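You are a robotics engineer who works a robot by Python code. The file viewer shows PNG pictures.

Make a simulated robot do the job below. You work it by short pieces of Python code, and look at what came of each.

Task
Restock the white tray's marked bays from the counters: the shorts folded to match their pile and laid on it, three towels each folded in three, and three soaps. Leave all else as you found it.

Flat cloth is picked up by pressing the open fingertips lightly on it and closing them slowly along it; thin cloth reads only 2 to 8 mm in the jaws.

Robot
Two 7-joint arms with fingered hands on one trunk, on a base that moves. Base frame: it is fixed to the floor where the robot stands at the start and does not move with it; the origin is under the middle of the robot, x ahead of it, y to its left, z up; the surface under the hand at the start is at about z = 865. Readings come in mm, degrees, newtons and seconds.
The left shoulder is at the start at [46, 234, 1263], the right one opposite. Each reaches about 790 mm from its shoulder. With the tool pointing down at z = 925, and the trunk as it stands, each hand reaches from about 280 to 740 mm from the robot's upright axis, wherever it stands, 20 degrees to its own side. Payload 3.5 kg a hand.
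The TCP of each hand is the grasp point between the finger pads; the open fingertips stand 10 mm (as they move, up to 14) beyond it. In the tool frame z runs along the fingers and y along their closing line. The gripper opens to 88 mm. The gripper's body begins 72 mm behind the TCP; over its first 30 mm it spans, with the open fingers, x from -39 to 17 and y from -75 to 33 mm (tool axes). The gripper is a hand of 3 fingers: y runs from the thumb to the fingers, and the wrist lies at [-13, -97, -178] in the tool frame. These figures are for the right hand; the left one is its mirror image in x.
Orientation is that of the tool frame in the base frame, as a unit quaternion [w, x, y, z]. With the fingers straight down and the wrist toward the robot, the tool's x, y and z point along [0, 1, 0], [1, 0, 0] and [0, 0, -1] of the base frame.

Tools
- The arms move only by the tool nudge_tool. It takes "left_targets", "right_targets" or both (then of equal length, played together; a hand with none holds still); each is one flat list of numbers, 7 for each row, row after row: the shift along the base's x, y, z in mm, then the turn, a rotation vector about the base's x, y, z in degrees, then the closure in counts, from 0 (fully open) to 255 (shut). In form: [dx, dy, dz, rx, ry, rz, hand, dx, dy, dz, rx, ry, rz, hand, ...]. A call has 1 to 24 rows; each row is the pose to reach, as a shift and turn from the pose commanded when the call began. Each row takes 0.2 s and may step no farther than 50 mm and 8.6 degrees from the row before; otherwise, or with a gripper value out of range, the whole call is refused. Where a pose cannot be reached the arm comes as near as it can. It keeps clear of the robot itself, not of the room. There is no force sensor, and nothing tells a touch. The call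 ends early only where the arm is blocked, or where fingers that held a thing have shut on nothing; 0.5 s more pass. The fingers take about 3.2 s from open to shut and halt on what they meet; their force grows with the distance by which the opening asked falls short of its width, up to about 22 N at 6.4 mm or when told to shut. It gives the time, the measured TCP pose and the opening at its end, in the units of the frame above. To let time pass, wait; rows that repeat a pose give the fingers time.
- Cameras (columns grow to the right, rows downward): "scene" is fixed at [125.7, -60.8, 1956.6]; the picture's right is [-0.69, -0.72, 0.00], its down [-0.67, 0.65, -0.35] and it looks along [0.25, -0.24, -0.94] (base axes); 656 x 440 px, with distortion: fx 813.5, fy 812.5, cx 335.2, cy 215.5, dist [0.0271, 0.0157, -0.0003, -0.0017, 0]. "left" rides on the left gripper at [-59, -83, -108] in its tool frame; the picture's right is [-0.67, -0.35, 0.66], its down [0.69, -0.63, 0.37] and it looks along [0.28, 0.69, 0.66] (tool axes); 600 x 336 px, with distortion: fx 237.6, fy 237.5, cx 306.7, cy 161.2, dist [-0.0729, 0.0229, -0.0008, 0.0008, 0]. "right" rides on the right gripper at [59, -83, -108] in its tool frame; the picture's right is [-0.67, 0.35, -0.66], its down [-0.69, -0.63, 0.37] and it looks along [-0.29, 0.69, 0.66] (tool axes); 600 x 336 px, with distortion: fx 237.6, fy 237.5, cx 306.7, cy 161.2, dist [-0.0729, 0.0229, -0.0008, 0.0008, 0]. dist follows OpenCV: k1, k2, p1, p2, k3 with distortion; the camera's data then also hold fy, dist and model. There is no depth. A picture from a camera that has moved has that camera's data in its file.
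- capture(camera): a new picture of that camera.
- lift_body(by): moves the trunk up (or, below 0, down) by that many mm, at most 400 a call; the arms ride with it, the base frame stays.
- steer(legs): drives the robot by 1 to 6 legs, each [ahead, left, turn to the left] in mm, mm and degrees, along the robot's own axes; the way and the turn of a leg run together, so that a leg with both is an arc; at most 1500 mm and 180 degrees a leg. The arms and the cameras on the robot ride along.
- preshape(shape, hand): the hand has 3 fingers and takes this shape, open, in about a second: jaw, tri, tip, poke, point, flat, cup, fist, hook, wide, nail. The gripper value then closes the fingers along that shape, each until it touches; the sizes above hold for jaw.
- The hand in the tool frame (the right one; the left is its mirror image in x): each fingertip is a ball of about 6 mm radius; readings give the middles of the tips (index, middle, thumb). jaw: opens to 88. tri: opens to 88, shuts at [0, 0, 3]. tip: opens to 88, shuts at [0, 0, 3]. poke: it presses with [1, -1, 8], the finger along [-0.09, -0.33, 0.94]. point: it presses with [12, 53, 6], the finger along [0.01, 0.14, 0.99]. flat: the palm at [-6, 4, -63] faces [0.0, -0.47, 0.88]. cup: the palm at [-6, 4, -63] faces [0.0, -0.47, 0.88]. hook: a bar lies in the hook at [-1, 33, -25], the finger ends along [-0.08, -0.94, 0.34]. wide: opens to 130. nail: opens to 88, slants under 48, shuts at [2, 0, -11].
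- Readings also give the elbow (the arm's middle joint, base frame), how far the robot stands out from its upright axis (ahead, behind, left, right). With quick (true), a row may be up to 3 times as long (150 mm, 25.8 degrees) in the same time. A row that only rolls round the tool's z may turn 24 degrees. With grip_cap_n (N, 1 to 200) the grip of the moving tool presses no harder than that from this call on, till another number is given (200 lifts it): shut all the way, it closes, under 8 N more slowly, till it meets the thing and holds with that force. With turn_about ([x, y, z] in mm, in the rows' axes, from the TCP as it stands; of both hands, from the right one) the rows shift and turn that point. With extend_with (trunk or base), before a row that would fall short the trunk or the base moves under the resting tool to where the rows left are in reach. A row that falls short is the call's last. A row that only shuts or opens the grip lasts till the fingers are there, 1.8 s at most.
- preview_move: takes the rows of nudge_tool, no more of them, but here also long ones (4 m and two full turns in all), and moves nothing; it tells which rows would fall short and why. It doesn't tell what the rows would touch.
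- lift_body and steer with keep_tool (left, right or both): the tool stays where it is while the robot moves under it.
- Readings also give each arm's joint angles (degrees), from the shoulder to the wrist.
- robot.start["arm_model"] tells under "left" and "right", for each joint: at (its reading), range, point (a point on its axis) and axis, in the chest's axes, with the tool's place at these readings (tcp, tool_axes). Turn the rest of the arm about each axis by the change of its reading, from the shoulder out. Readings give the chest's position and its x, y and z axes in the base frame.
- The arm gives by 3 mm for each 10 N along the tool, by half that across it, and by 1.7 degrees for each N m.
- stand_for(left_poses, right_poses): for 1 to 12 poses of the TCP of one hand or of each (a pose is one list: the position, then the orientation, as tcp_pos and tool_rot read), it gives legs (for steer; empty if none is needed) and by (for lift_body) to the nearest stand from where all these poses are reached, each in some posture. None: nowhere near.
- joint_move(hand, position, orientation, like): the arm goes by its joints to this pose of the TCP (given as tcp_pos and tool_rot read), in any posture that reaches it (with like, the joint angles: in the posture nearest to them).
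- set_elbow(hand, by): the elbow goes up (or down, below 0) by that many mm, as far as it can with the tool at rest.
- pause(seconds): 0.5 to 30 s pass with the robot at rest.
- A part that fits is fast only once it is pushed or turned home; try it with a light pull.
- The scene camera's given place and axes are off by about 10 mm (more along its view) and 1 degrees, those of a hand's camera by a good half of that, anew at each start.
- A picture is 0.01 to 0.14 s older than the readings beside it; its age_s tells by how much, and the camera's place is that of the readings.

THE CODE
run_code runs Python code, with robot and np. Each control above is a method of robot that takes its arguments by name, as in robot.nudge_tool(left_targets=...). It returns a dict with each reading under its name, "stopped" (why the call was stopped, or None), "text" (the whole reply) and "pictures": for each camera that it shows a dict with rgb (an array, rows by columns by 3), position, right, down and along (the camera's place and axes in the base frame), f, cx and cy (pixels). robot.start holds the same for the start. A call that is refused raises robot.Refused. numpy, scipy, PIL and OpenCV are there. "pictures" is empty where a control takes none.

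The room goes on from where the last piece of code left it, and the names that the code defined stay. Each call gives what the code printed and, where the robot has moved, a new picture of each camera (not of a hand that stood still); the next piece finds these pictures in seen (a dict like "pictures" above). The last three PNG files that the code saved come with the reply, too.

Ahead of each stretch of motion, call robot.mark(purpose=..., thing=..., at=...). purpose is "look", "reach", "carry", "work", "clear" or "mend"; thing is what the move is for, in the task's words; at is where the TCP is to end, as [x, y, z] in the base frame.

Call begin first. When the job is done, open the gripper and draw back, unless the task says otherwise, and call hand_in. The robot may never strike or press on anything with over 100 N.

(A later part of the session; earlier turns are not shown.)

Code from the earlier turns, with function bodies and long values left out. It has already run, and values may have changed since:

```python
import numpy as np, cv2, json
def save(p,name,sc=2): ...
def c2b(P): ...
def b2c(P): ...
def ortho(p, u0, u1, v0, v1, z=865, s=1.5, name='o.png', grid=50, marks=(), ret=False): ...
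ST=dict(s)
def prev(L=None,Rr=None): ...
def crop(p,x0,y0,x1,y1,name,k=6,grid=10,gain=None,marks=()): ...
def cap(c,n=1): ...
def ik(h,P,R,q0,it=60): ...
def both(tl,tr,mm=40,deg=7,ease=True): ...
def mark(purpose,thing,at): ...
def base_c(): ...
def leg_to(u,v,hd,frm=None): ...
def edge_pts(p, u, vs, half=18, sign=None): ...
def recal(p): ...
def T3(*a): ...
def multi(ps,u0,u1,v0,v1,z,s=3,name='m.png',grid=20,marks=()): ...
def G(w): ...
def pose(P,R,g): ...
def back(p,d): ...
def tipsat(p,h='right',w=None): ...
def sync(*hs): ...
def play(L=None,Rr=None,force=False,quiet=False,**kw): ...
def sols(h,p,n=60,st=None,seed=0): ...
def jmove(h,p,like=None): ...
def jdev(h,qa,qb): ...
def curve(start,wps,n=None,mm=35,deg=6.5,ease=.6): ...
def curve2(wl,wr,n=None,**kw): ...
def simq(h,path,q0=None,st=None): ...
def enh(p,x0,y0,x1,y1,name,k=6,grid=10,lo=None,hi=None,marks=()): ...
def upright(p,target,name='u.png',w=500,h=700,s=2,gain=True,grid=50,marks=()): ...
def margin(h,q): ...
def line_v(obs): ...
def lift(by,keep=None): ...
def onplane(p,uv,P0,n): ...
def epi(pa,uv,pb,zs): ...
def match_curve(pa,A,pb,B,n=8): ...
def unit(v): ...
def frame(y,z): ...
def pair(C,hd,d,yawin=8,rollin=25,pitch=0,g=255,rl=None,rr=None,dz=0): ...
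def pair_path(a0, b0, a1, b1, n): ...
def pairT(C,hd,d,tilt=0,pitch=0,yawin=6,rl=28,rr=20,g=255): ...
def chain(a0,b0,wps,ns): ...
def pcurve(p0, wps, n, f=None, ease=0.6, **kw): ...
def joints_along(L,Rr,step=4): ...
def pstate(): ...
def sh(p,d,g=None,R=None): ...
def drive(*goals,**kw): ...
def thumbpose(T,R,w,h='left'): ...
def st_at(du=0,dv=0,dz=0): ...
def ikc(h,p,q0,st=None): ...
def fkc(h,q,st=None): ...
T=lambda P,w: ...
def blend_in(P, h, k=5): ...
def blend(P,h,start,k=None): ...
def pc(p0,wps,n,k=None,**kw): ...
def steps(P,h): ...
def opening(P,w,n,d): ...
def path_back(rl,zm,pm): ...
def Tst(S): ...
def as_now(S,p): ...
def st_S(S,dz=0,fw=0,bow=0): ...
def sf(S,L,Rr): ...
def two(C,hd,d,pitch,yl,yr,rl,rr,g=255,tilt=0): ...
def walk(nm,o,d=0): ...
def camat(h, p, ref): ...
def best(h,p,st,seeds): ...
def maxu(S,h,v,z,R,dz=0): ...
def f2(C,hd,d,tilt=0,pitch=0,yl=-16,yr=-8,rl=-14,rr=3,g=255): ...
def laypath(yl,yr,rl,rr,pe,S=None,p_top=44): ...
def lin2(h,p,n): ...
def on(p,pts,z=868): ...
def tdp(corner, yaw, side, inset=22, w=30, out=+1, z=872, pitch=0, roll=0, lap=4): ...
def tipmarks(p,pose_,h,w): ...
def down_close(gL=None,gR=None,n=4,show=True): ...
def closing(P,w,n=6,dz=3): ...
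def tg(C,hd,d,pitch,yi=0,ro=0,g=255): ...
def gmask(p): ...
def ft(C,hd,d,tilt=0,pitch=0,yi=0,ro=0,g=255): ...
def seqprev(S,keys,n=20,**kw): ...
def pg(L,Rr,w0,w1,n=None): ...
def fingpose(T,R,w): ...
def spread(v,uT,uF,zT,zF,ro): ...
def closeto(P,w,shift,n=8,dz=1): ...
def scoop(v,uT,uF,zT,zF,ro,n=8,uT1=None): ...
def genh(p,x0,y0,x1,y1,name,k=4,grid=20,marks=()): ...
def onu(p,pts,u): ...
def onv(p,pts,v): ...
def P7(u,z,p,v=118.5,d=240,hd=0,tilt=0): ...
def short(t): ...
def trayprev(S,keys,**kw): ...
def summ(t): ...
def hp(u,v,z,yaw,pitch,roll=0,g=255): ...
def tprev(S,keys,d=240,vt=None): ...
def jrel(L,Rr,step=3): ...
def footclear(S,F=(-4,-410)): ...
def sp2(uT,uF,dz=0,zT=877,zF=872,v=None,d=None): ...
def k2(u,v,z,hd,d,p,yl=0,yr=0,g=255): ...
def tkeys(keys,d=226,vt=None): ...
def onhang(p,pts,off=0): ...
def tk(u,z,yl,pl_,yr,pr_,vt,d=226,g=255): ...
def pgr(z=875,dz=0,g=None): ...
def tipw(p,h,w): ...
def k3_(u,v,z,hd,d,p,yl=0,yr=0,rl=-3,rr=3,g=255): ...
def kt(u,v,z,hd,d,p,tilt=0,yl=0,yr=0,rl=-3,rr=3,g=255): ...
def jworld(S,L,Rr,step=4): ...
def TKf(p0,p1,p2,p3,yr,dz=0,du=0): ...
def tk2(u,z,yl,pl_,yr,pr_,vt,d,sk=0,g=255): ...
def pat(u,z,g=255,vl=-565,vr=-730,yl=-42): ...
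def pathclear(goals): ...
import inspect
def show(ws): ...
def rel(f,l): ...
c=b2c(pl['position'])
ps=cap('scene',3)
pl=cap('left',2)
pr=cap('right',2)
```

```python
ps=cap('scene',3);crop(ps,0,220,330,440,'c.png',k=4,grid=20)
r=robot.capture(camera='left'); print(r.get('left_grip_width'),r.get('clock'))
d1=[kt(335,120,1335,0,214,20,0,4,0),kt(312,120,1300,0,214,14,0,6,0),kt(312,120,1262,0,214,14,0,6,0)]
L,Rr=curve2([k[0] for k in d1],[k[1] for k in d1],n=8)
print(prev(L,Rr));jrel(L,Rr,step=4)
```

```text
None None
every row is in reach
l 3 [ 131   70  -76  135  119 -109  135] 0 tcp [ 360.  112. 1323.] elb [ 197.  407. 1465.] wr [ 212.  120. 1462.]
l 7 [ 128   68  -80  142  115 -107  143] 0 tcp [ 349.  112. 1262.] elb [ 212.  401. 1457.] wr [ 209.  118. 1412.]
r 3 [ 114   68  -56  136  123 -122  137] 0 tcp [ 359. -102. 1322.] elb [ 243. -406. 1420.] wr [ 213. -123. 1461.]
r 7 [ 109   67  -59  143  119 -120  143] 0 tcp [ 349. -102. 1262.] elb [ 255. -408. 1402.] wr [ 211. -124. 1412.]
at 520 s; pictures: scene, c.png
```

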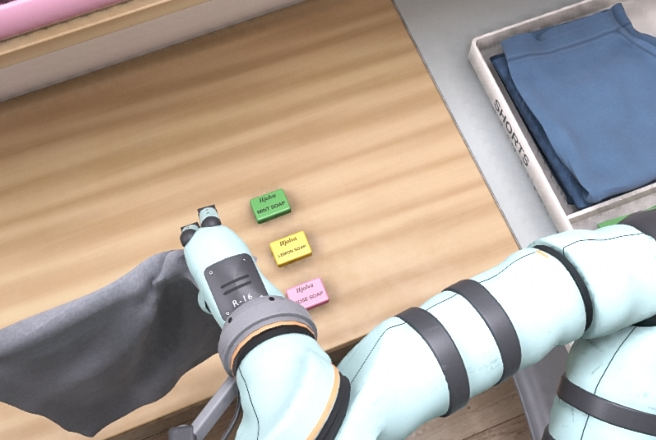

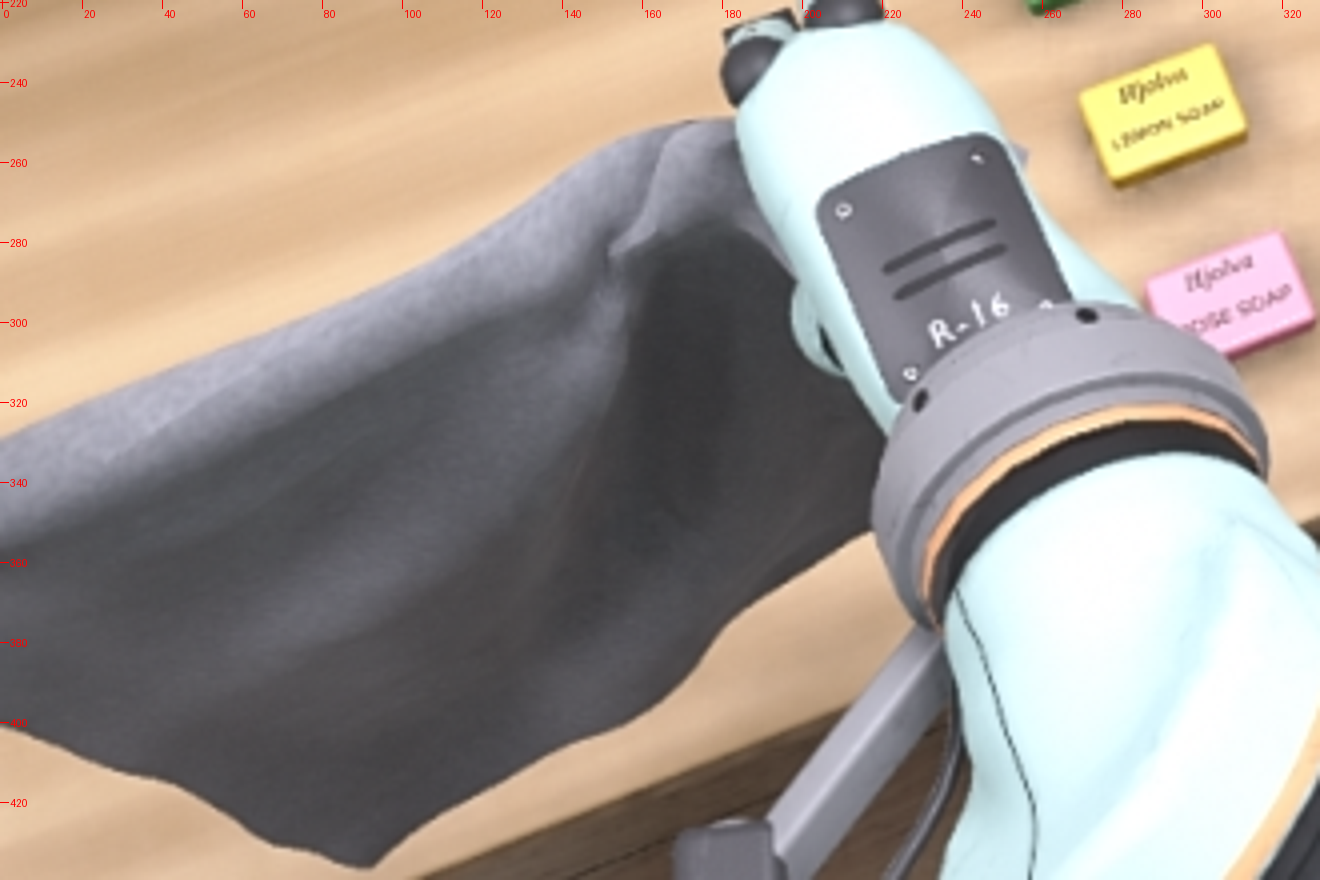

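```python
d1=[kt(335,120,1342,-5,215,18,0,4,6),kt(305,120,1318,-10,214,7,0,8,12)]
L,Rr=curve2([k[0] for k in d1],[k[1] for k in d1],n=7)
print(prev(L,Rr));jrel(L,Rr,step=7)
mark('work','grey towel',(d1[-1][0][0]+d1[-1][1][0])/2)
play(L,Rr)
ps=cap('scene',1);pl=cap('left',1);pr=cap('right',1);save(ps,'s.png');save(pl,'l.png');save(pr,'r.png')
```

```text
every row is in reach
l 6 [ 126   72  -72  129  125 -103  118] 0 tcp [ 361.  110. 1318.] elb [ 201.  419. 1450.] wr [ 240.  137. 1483.]
r 6 [ 117   69  -55  134  136 -120  134] 0 tcp [ 324. -101. 1318.] elb [ 233. -407. 1431.] wr [ 205. -126. 1482.]
t=521.9 left c=[ 323.2  225.9 1317.4] err=[-0.4  0.5 -0.6] 0.1deg w=1.0 q=[126, 72, -72, 129, 125, -103, 118]
   right c=[ 286.5   14.3 1318.2] err=[ 0.1 -0.3  0.2] 0.2deg w=5.2 q=[119, 69, -57, 134, 136, -119, 134]
at 522 s; pictures: scene, right, left, s.png, l.png, r.png
```

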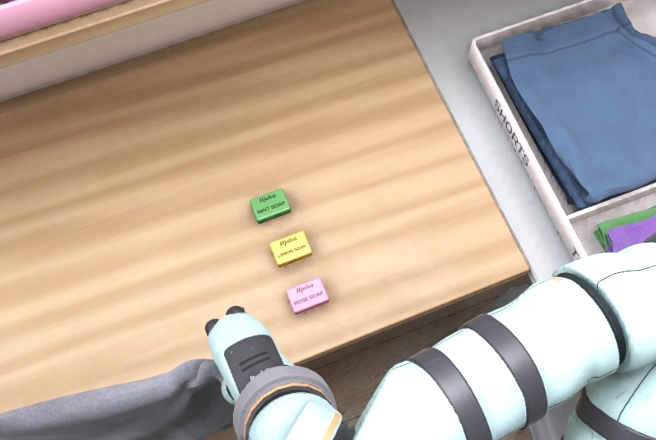

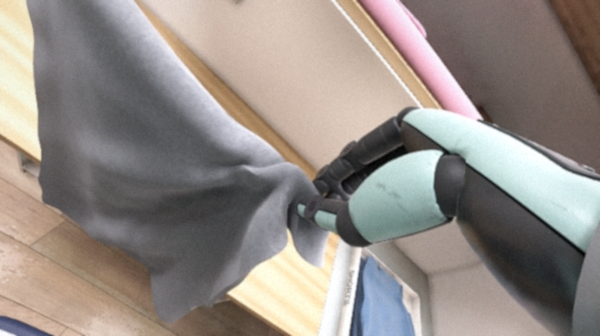

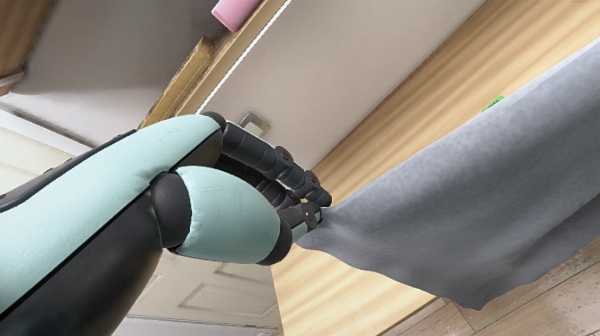

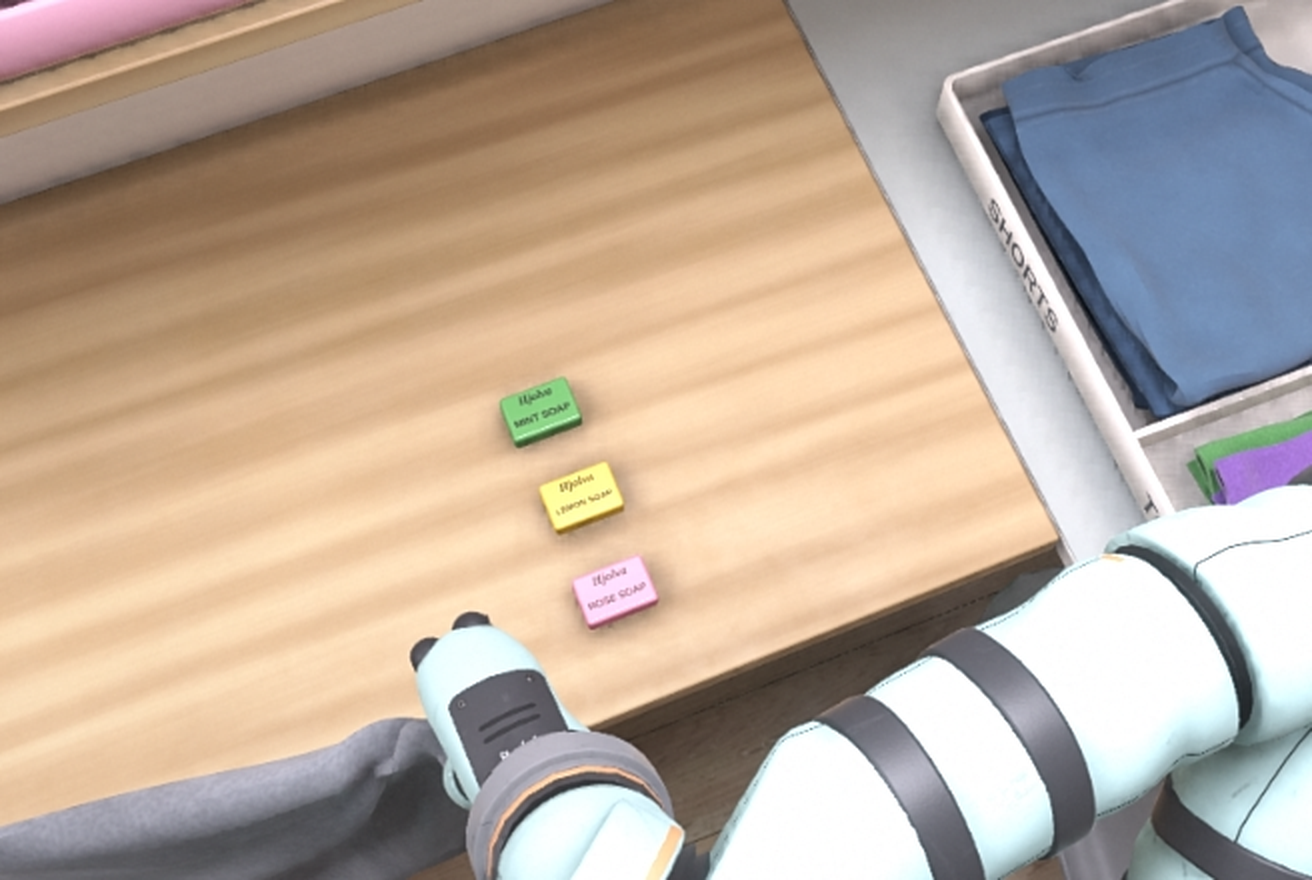

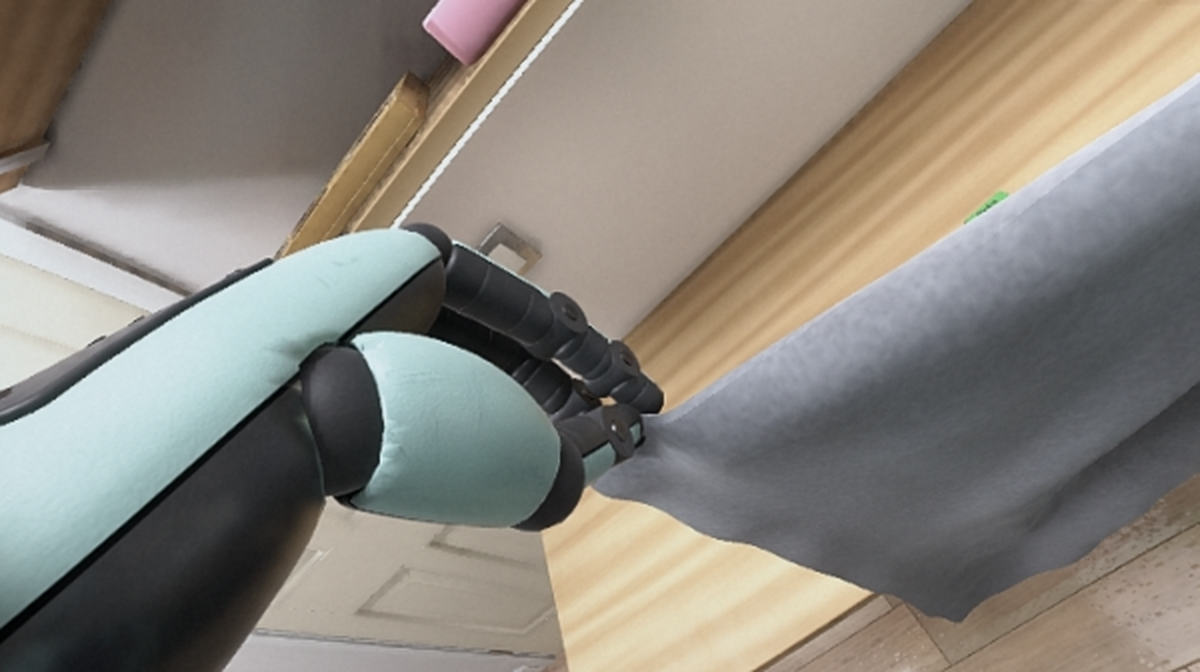

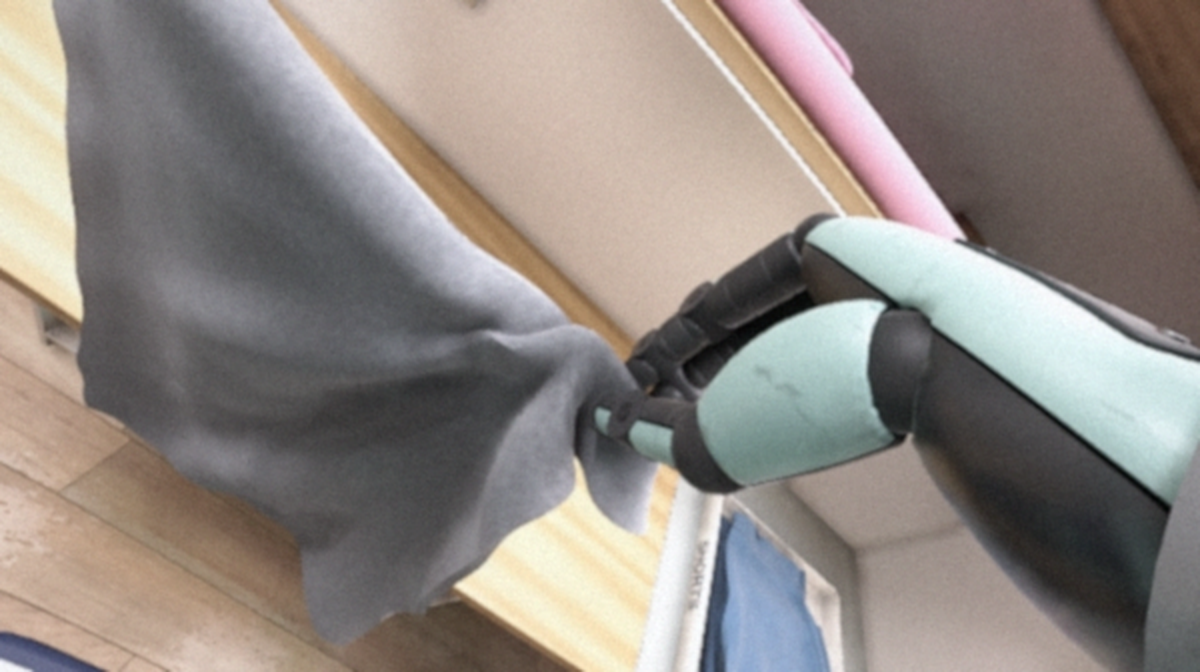

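```python
print(T3((pl,(480,311)),(pr,(43,202))))
for z in (880,910,940): print(z,on(pr,[(43,202),(90,236),(150,268),(168,323),(195,308),(213,305)],z).round().tolist())
d2=[kt(303,122,1262,-9,214,7,4,8,12),kt(395,124,1252,-4,214,16,4,6,8),kt(452,124,1236,0,214,22,3,4,4),kt(540,124,1158,0,215,28,2,2,4),kt(612,124,1076,0,216,30,1,0,4),kt(672,124,990,0,217,30,0,0,4),kt(692,124,922,0,218,28,0,0,4)]
La,Ra=curve2([d2[0][0]],[d2[0][1]],n=4)
Lb=curve(d2[0][0],[k[0] for k in d2[1:]],n=20);Rb=curve(d2[0][1],[k[1] for k in d2[1:]],n=20)
print(len(Lb),len(Rb),prev(La+Lb,Ra+Rb));jrel(La+Lb,Ra+Rb,step=4)
```

```text
(array([306.1, 230.3, 904.7]), array([0.8, 0.8]))
880 [[311.0, 238.0, 880.0], [309.0, 150.0, 880.0], [320.0, 37.0, 880.0], [266.0, -49.0, 880.0], [307.0, -76.0, 880.0], [328.0, -105.0, 880.0]]
910 [[304.0, 229.0, 910.0], [302.0, 145.0, 910.0], [313.0, 39.0, 910.0], [262.0, -42.0, 910.0], [300.0, -68.0, 910.0], [320.0, -95.0, 910.0]]
940 [[297.0, 219.0, 940.0], [295.0, 141.0, 940.0], [306.0, 41.0, 940.0], [257.0, -35.0, 940.0], [294.0, -60.0, 940.0], [312.0, -85.0, 940.0]]
20 20 every row is in reach
l 3 [120  71 -76 138 115 -99 126] 0 tcp [ 357.  112. 1255.] elb [ 218.  421. 1431.] wr [ 241.  135. 1416.]
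l 7 [113  67 -78 131  97 -99 126] 0 tcp [ 432.  115. 1246.] elb [ 245.  413. 1407.] wr [ 291.  130. 1393.]
l 11 [ 99  59 -82 118  67 -91 123] 0 tcp [ 539.  116. 1194.] elb [ 287.  398. 1345.] wr [ 376.  127. 1311.]
l 15 [ 86  48 -87  96  40 -71 117] 0 tcp [ 634.  116. 1092.] elb [ 316.  369. 1268.] wr [ 462.  134. 1193.]
l 19 [ 79  33 -90  65  25 -49 114] 0 tcp [707. 117. 994.] elb [ 333.  310. 1205.] wr [ 535.  135. 1099.]
l 23 [ 74  20 -93  39  18 -33 112] 0 tcp [729. 118. 922.] elb [ 329.  253. 1157.] wr [ 560.  140. 1030.]
r 3 [ 112   68  -57  141  127 -116  137] 0 tcp [ 324.  -99. 1269.] elb [ 246. -408. 1413.] wr [ 205. -125. 1435.]
r 7 [  99   65  -56  134  107 -114  126] 0 tcp [ 405.  -98. 1262.] elb [ 272. -411. 1364.] wr [ 270. -128. 1409.]
r 11 [  81   57  -55  120   72 -101  108] 0 tcp [ 525.  -99. 1217.] elb [ 299. -403. 1278.] wr [ 368. -131. 1337.]
r 15 [ 70  47 -61  99  39 -75  98] 0 tcp [ 627.  -99. 1106.] elb [ 310. -377. 1204.] wr [ 460. -132. 1218.]
r 19 [ 67  33 -67  68  21 -49  94] 0 tcp [ 705. -100. 1000.] elb [ 322. -317. 1157.] wr [ 534. -129. 1106.]
r 23 [ 67  21 -71  42  11 -31  94] 0 tcp [ 729. -100.  922.] elb [ 325. -257. 1134.] wr [ 563. -129. 1038.]
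at 524 s; pictures: scene
```

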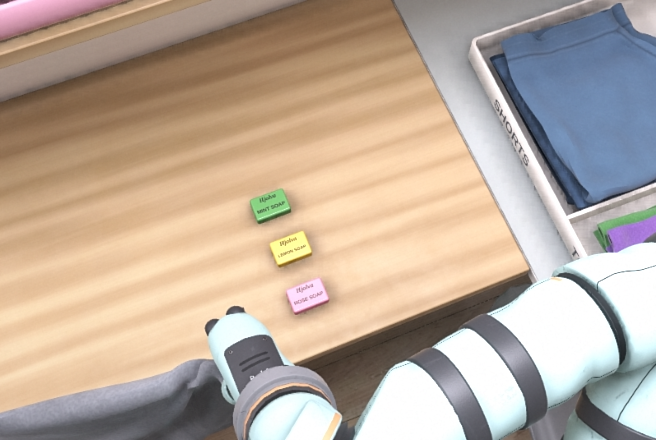

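```python
d2=[kt(305,128,1264,-8,214,7,-3,8,12),kt(395,131,1254,-3,214,16,-3,6,8),kt(452,132,1238,0,214,22,-3,4,4),kt(540,132,1158,1,215,28,-2,2,4),kt(612,132,1076,2,216,30,-1,0,4),kt(672,132,990,2,217,30,0,0,4),kt(690,132,922,2,218,28,0,0,4)]
La,Ra=curve2([d2[0][0]],[d2[0][1]],n=4)
Lb=curve(d2[0][0],[k[0] for k in d2[1:]],n=20);Rb=curve(d2[0][1],[k[1] for k in d2[1:]],n=20)
mark('work','grey towel',(d2[-1][0][0]+d2[-1][1][0])/2)
play(La+Lb,Ra+Rb)
ps=cap('scene',2);pl=cap('left',1);pr=cap('right',1);save(pl,'l.png');save(pr,'r.png')
ortho(ps,250,850,-200,400,z=868,s=1.6,name='o.png')
```

```text
t=528.9 left c=[686.3 241.9 921.3] err=[ 0.1  1.  -0.7] 0.2deg w=1.0 q=[73, 24, -91, 47, 17, -40, 115]
   right c=[694.1  22.6 921.9] err=[ 0.3 -0.4 -0.1] 0.2deg w=4.5 q=[66, 21, -69, 42, 11, -30, 90]
at 529 s; pictures: scene, right, left, l.png, r.png, o.png
```

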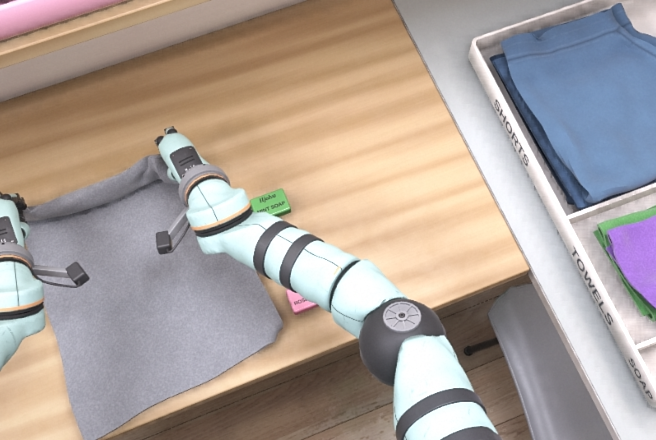

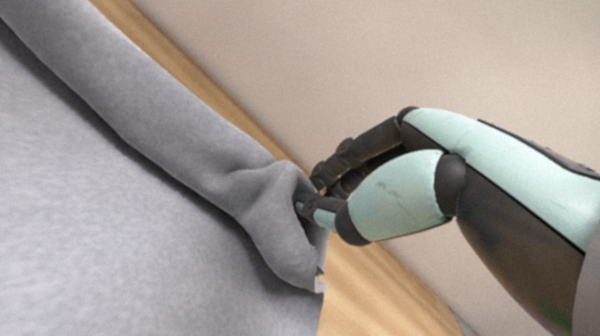

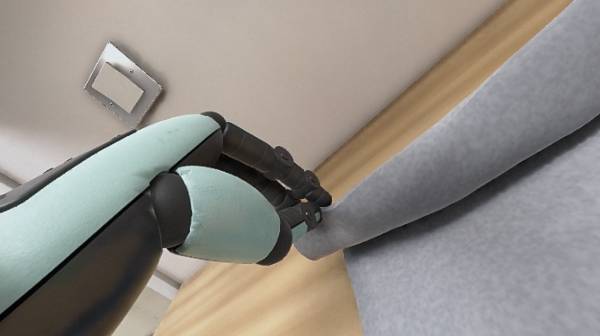

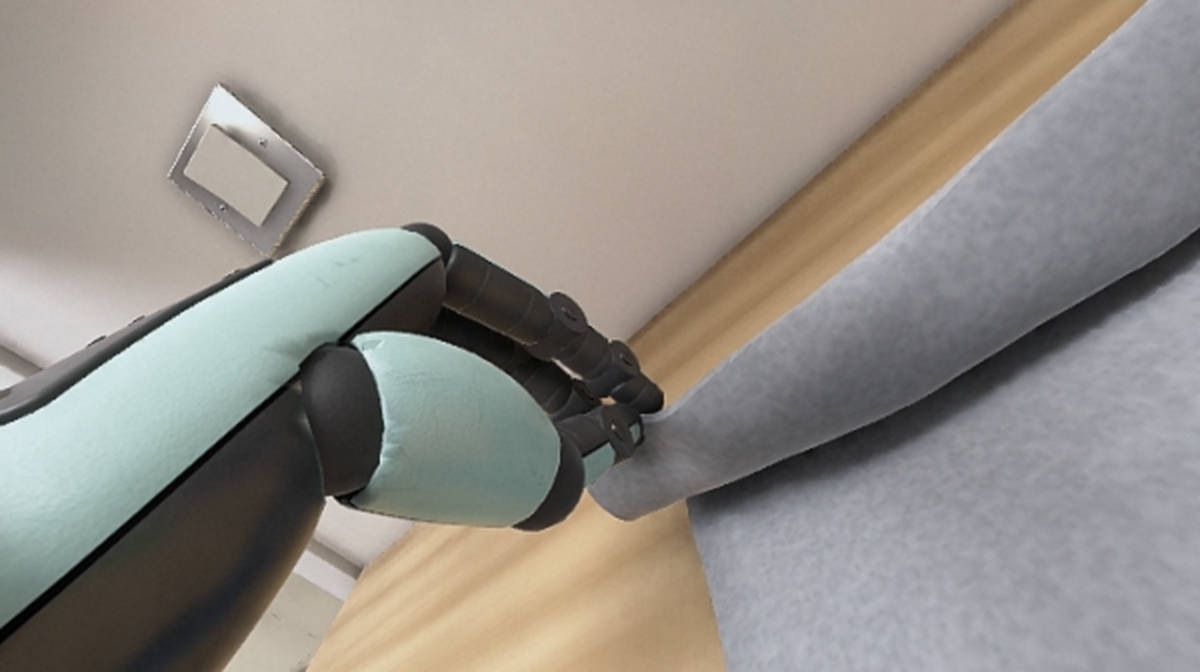

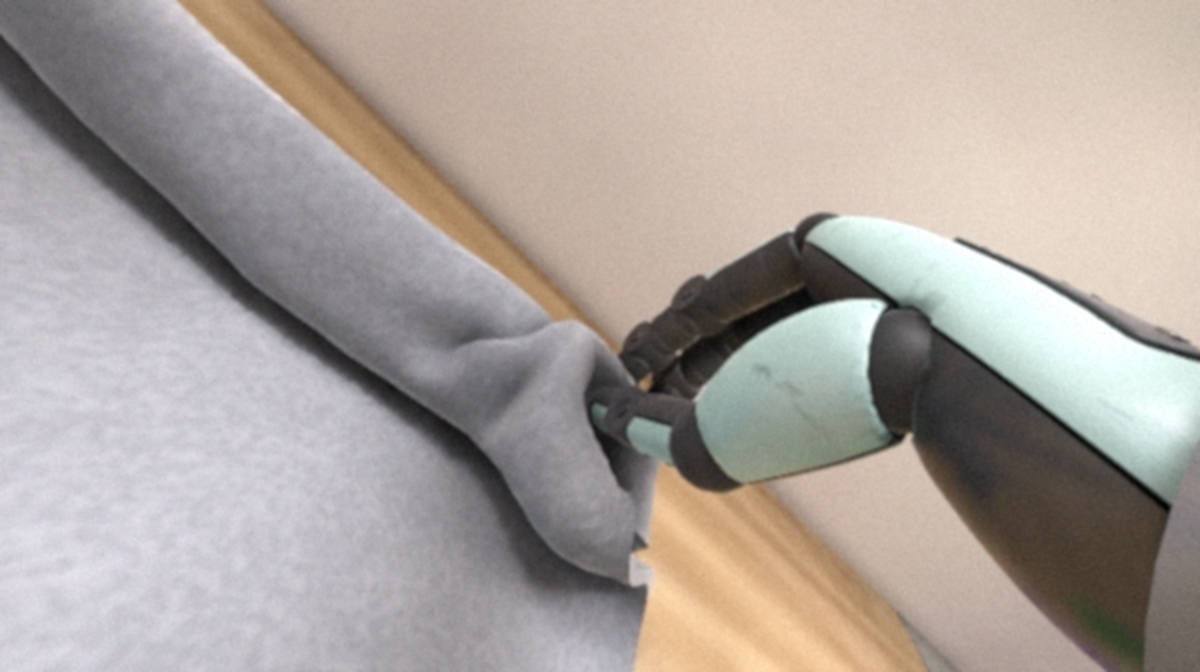

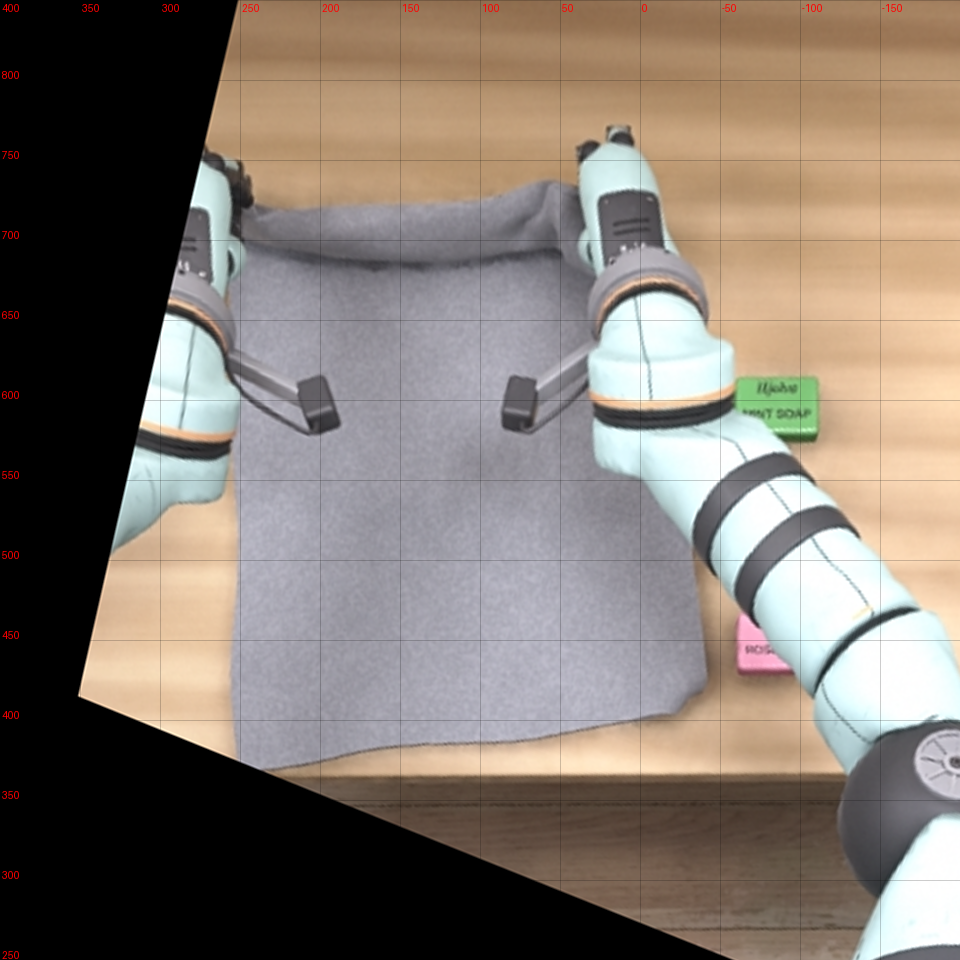

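```python
b=base_c();print(b)
mark('work','grey towel',c2b([775,132,922]))
r=drive((b[0]+86,b[1]+2,b[2]+0.5))
ps=cap('scene',2);pl=cap('left',1);pr=cap('right',1);save(pl,'l.png');save(pr,'r.png')
ortho(ps,300,900,-200,400,z=868,s=1.6,name='o.png')
```

```text
(np.float64(-37.21240755432875), np.float64(115.44733311779245), np.float64(0.8000000000000007))
drive [[86.0, 0.0, 0.0]] -> [ 49.7 117.3   1.2] None
t=531.1 left c=[771.9 249.2 920.9] err=[0. 0. 0.] 0.0deg w=1.0 q=[73, 24, -91, 47, 18, -40, 114]
   right c=[780.8  31.  921.2] err=[0. 0. 0.] 0.0deg w=4.5 q=[66, 21, -69, 43, 11, -30, 90]
at 531 s; pictures: scene, right, left, l.png, r.png, o.png
```

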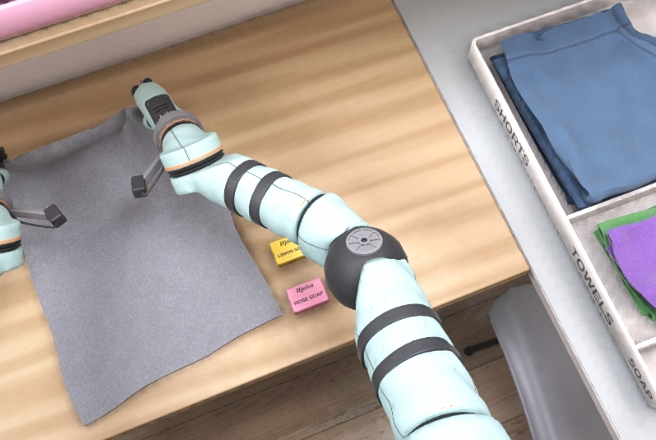

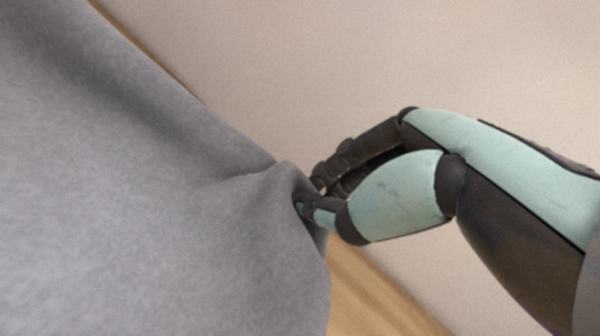

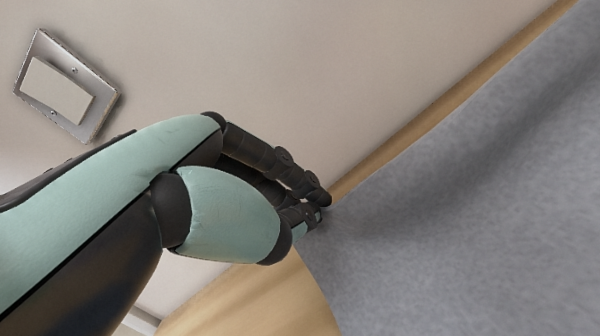

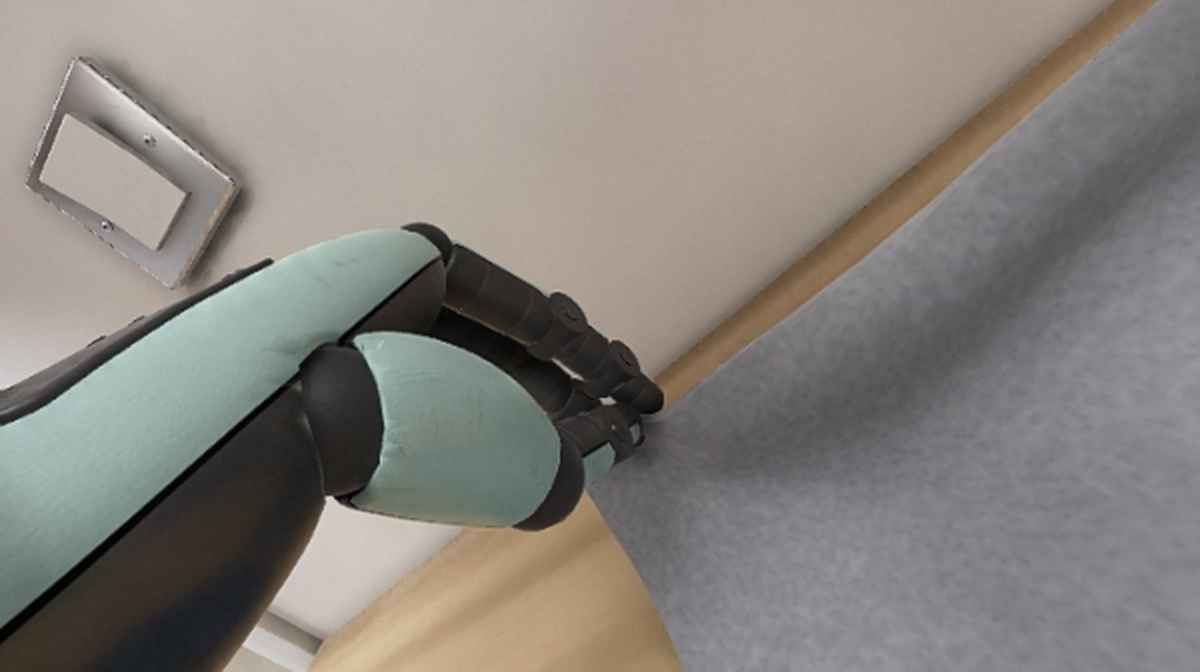

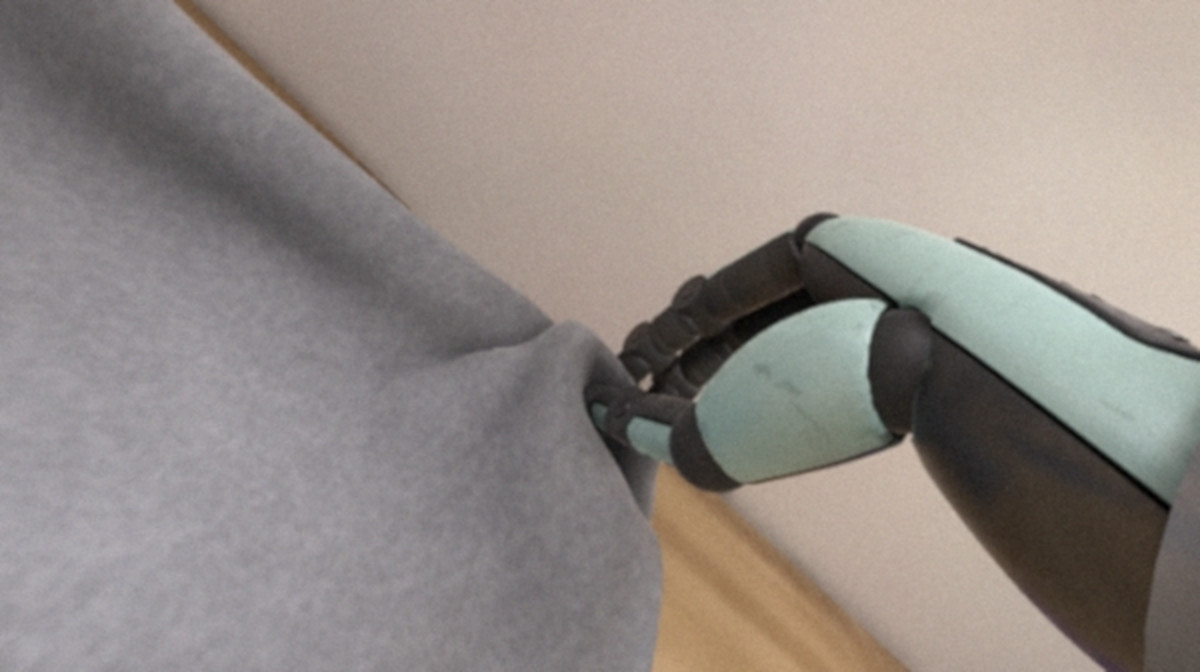

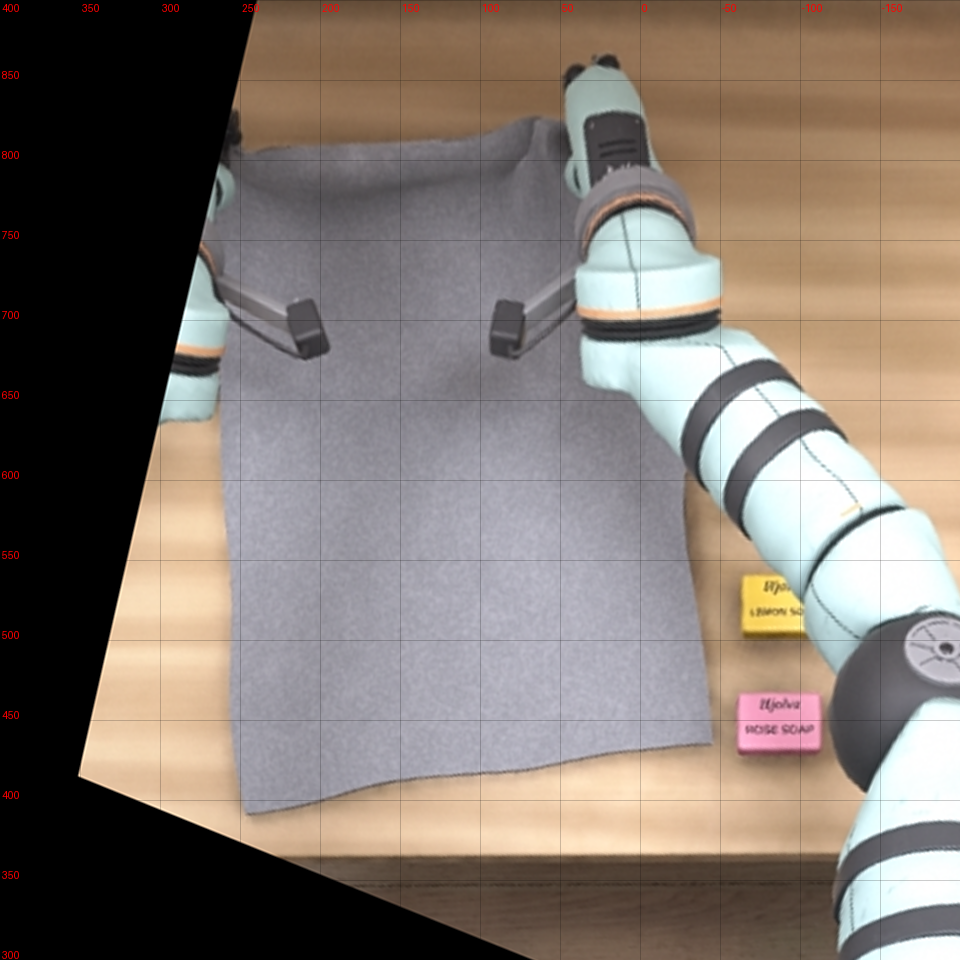

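```python
w=40
Gl=hp(703,231,874.5,6,2,0,G(w));Gr=hp(739,22,874.5,6,2,0,G(w))
print(prev([Gl],[Gr]))
print(prev([sh(Gl,[0,0,45])],[sh(Gr,[0,0,45])]))
for S in [(80,110,4),(100,110,6)]:
    print(S,prev([as_now(S,Gl)],[as_now(S,Gr)]))
print(prev([hp(778,250,902,2,22,-3)],[hp(785,31,905,5,22,3)]))
```

```text
every row is in reach
every row is in reach
(80, 110, 4) every row is in reach
(100, 110, 6) every row is in reach
every row is in reach
at 531 s; pictures: scene
```

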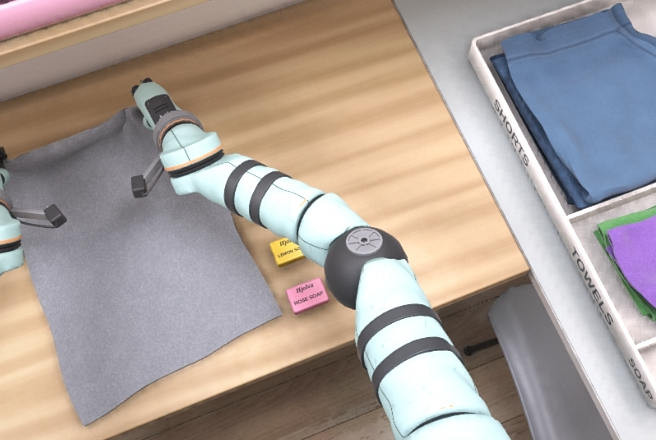

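```python
Pl=hp(780,250,900,2,24,-3);Pr=hp(788,31,906,5,26,3)
L,Rr=curve2([Pl],[Pr],n=3)
L+=opening(Pl,26,5,[0,0,3]);Rr+=opening(Pr,26,5,[0,0,3])
Hl=sh(Gl,[4,0,62]);Hr=sh(Gr,[2,0,62])
L+=curve(L[-1],[sh(L[-1],[-8,-2,34],g=G(32)),Hl],n=8);Rr+=curve(Rr[-1],[sh(Rr[-1],[-6,0,36],g=G(32)),Hr],n=8)
print(len(L),len(Rr))
mark('clear','grey towel',(Hl[0]+Hr[0])/2)
play(L,Rr)
ps=cap('scene',2);pl=cap('left',2);pr=cap('right',2)
ortho(ps,350,950,-200,400,z=868,s=1.6,name='o.png')
ortho(pl,620,920,-60,340,z=869,s=2.5,name='ol.png',grid=25,marks=[t[:2] for t in tipw(Gl,'left',w)])
ortho(pr,620,920,-100,300,z=869,s=2.5,name='or.png',grid=25,marks=[t[:2] for t in tipw(Gr,'right',w)])
```

```text
16 16
t=536.0 left c=[706.4 230.8 937.9] err=[-0.6 -0.2  1.4] 0.3deg w=39.0 q=[83, 28, -93, 58, 71, -57, 88]
   right c=[740.8  22.3 937.4] err=[-0.2  0.3  0.9] 0.2deg w=38.8 q=[75, 24, -72, 44, 69, -53, 56]
at 536 s; pictures: scene, right, left, o.png, ol.png, or.png
```

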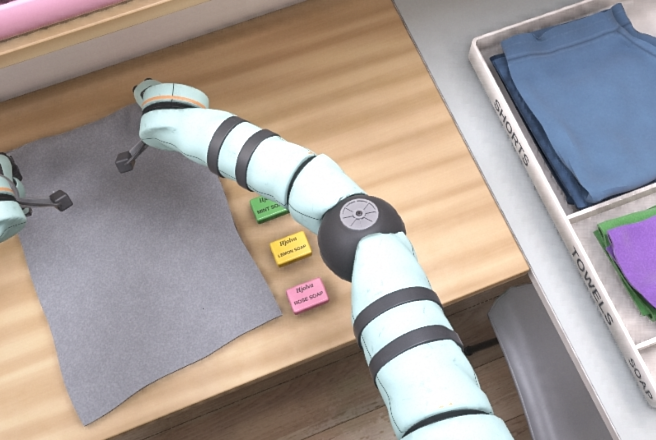

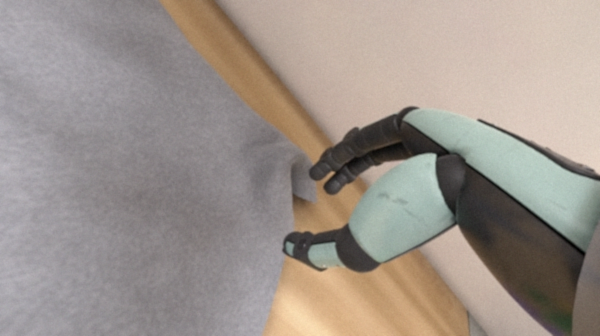

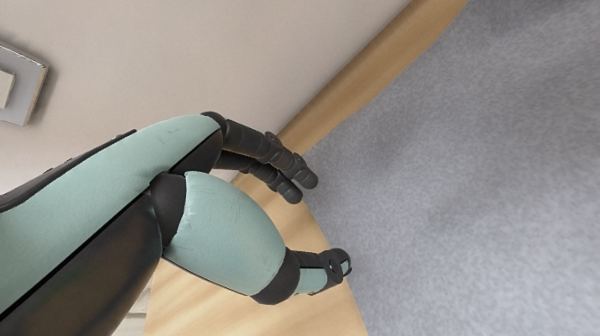

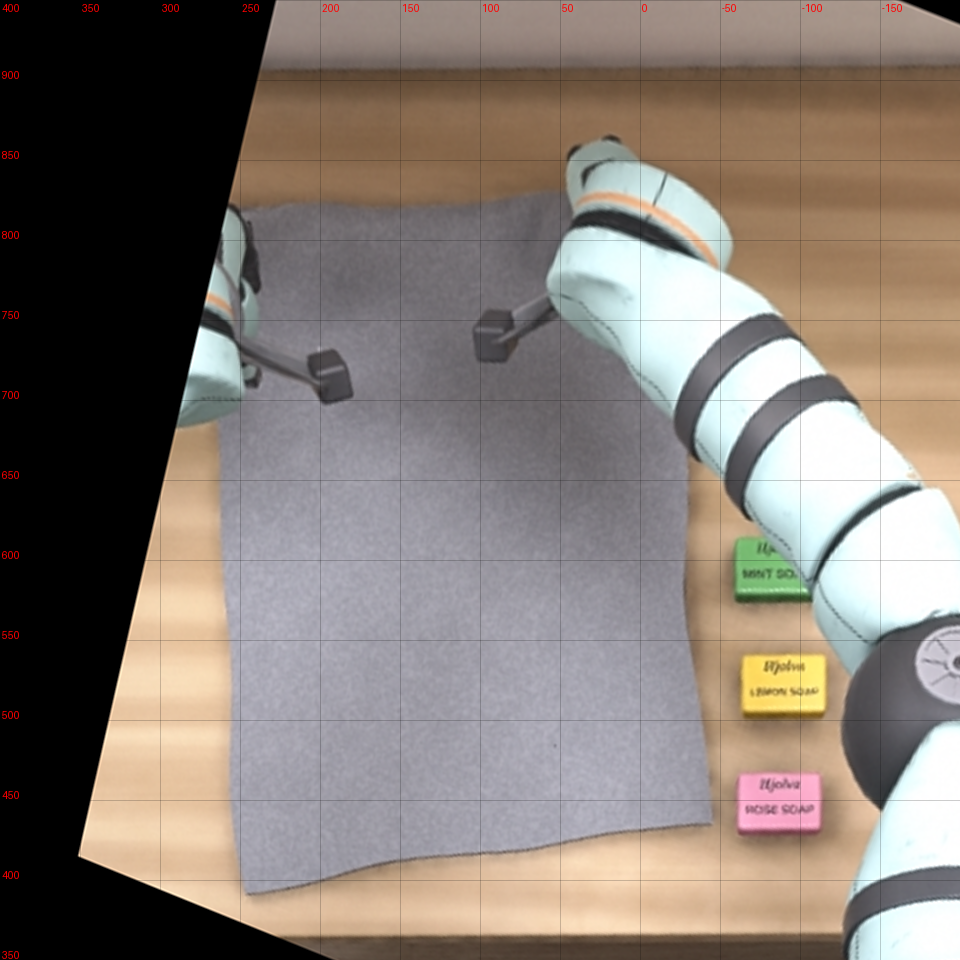

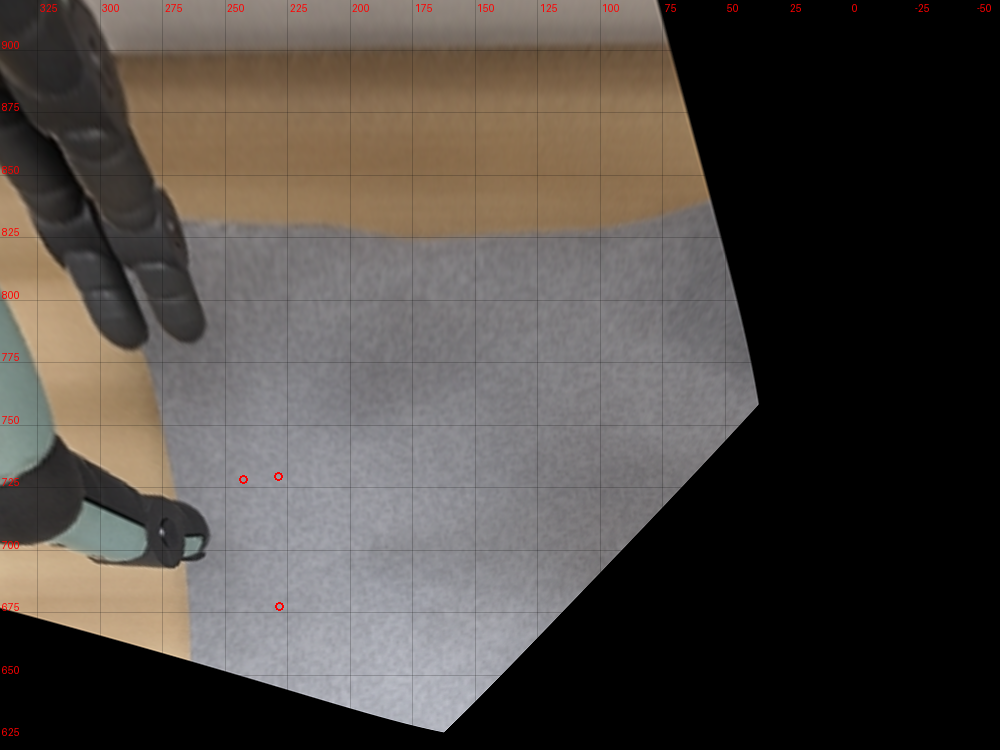

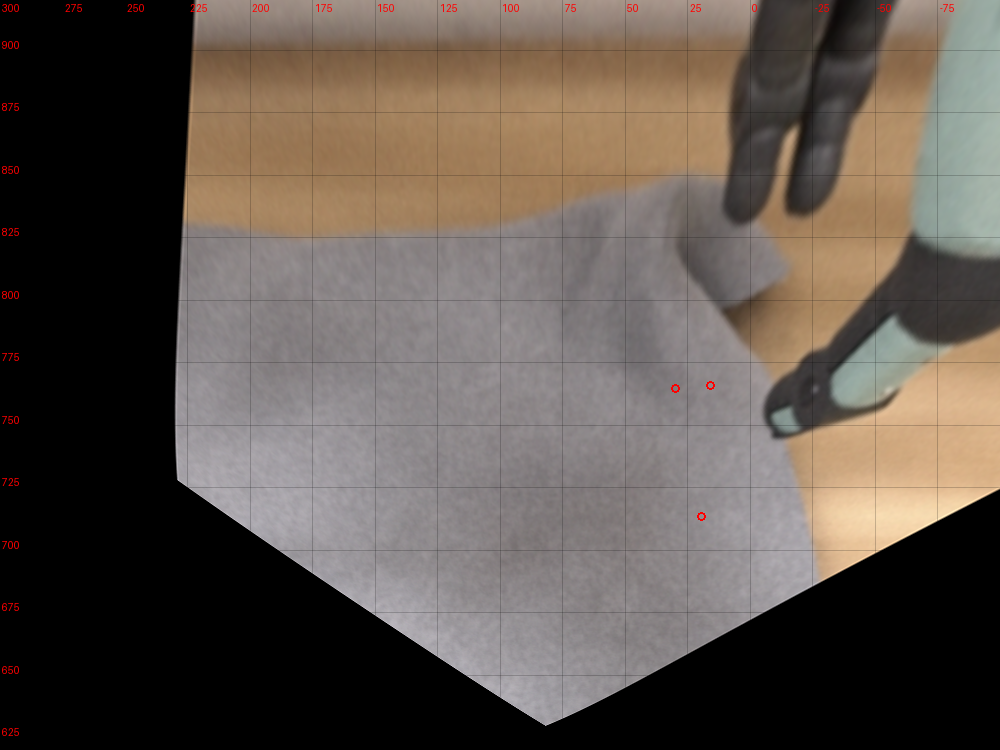

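```python
Gl=hp(704,230,874.5,8,2,0,G(w));Gr=hp(738,21,874.5,8,2,0,G(w))
L,Rr=curve2([sh(Gl,[0,0,15]),sh(Gl,[0,0,4])],[sh(Gr,[0,0,15]),sh(Gr,[0,0,4])],n=6)
L+=[Gl,Gl]+closing(Gl,w,n=10,dz=1);Rr+=[Gr,Gr]+closing(Gr,w,n=10,dz=1)
mark('reach','grey towel',(Gl[0]+Gr[0])/2)
play(L,Rr)
print(ST['left_fingertips'],ST['right_fingertips'])
ps=cap('scene',2);pl=cap('left',2);pr=cap('right',2);save(pl,'l.png');save(pr,'r.png')
ortho(ps,350,950,-200,400,z=868,s=1.6,name='o.png')
```

```text
t=542.0 left c=[703.1 230.5 877.2] err=[-0.9  0.5  1.7] 0.3deg w=7.2 q=[78, 21, -95, 48, 66, -51, 89]
   right c=[738.1  22.  877.3] err=[0.1 1.  1.8] 0.2deg w=8.0 q=[71, 15, -71, 28, 70, -42, 42]
[[-9.0, 8.2, 3.5], [8.8, 6.5, 0.9], [-4.6, -4.0, -0.2]] [[3.2, 9.8, 2.8], [-9.3, 8.2, 1.6], [-0.8, -2.1, 0.3]]
at 542 s; pictures: scene, right, left, l.png, r.png, o.png
```

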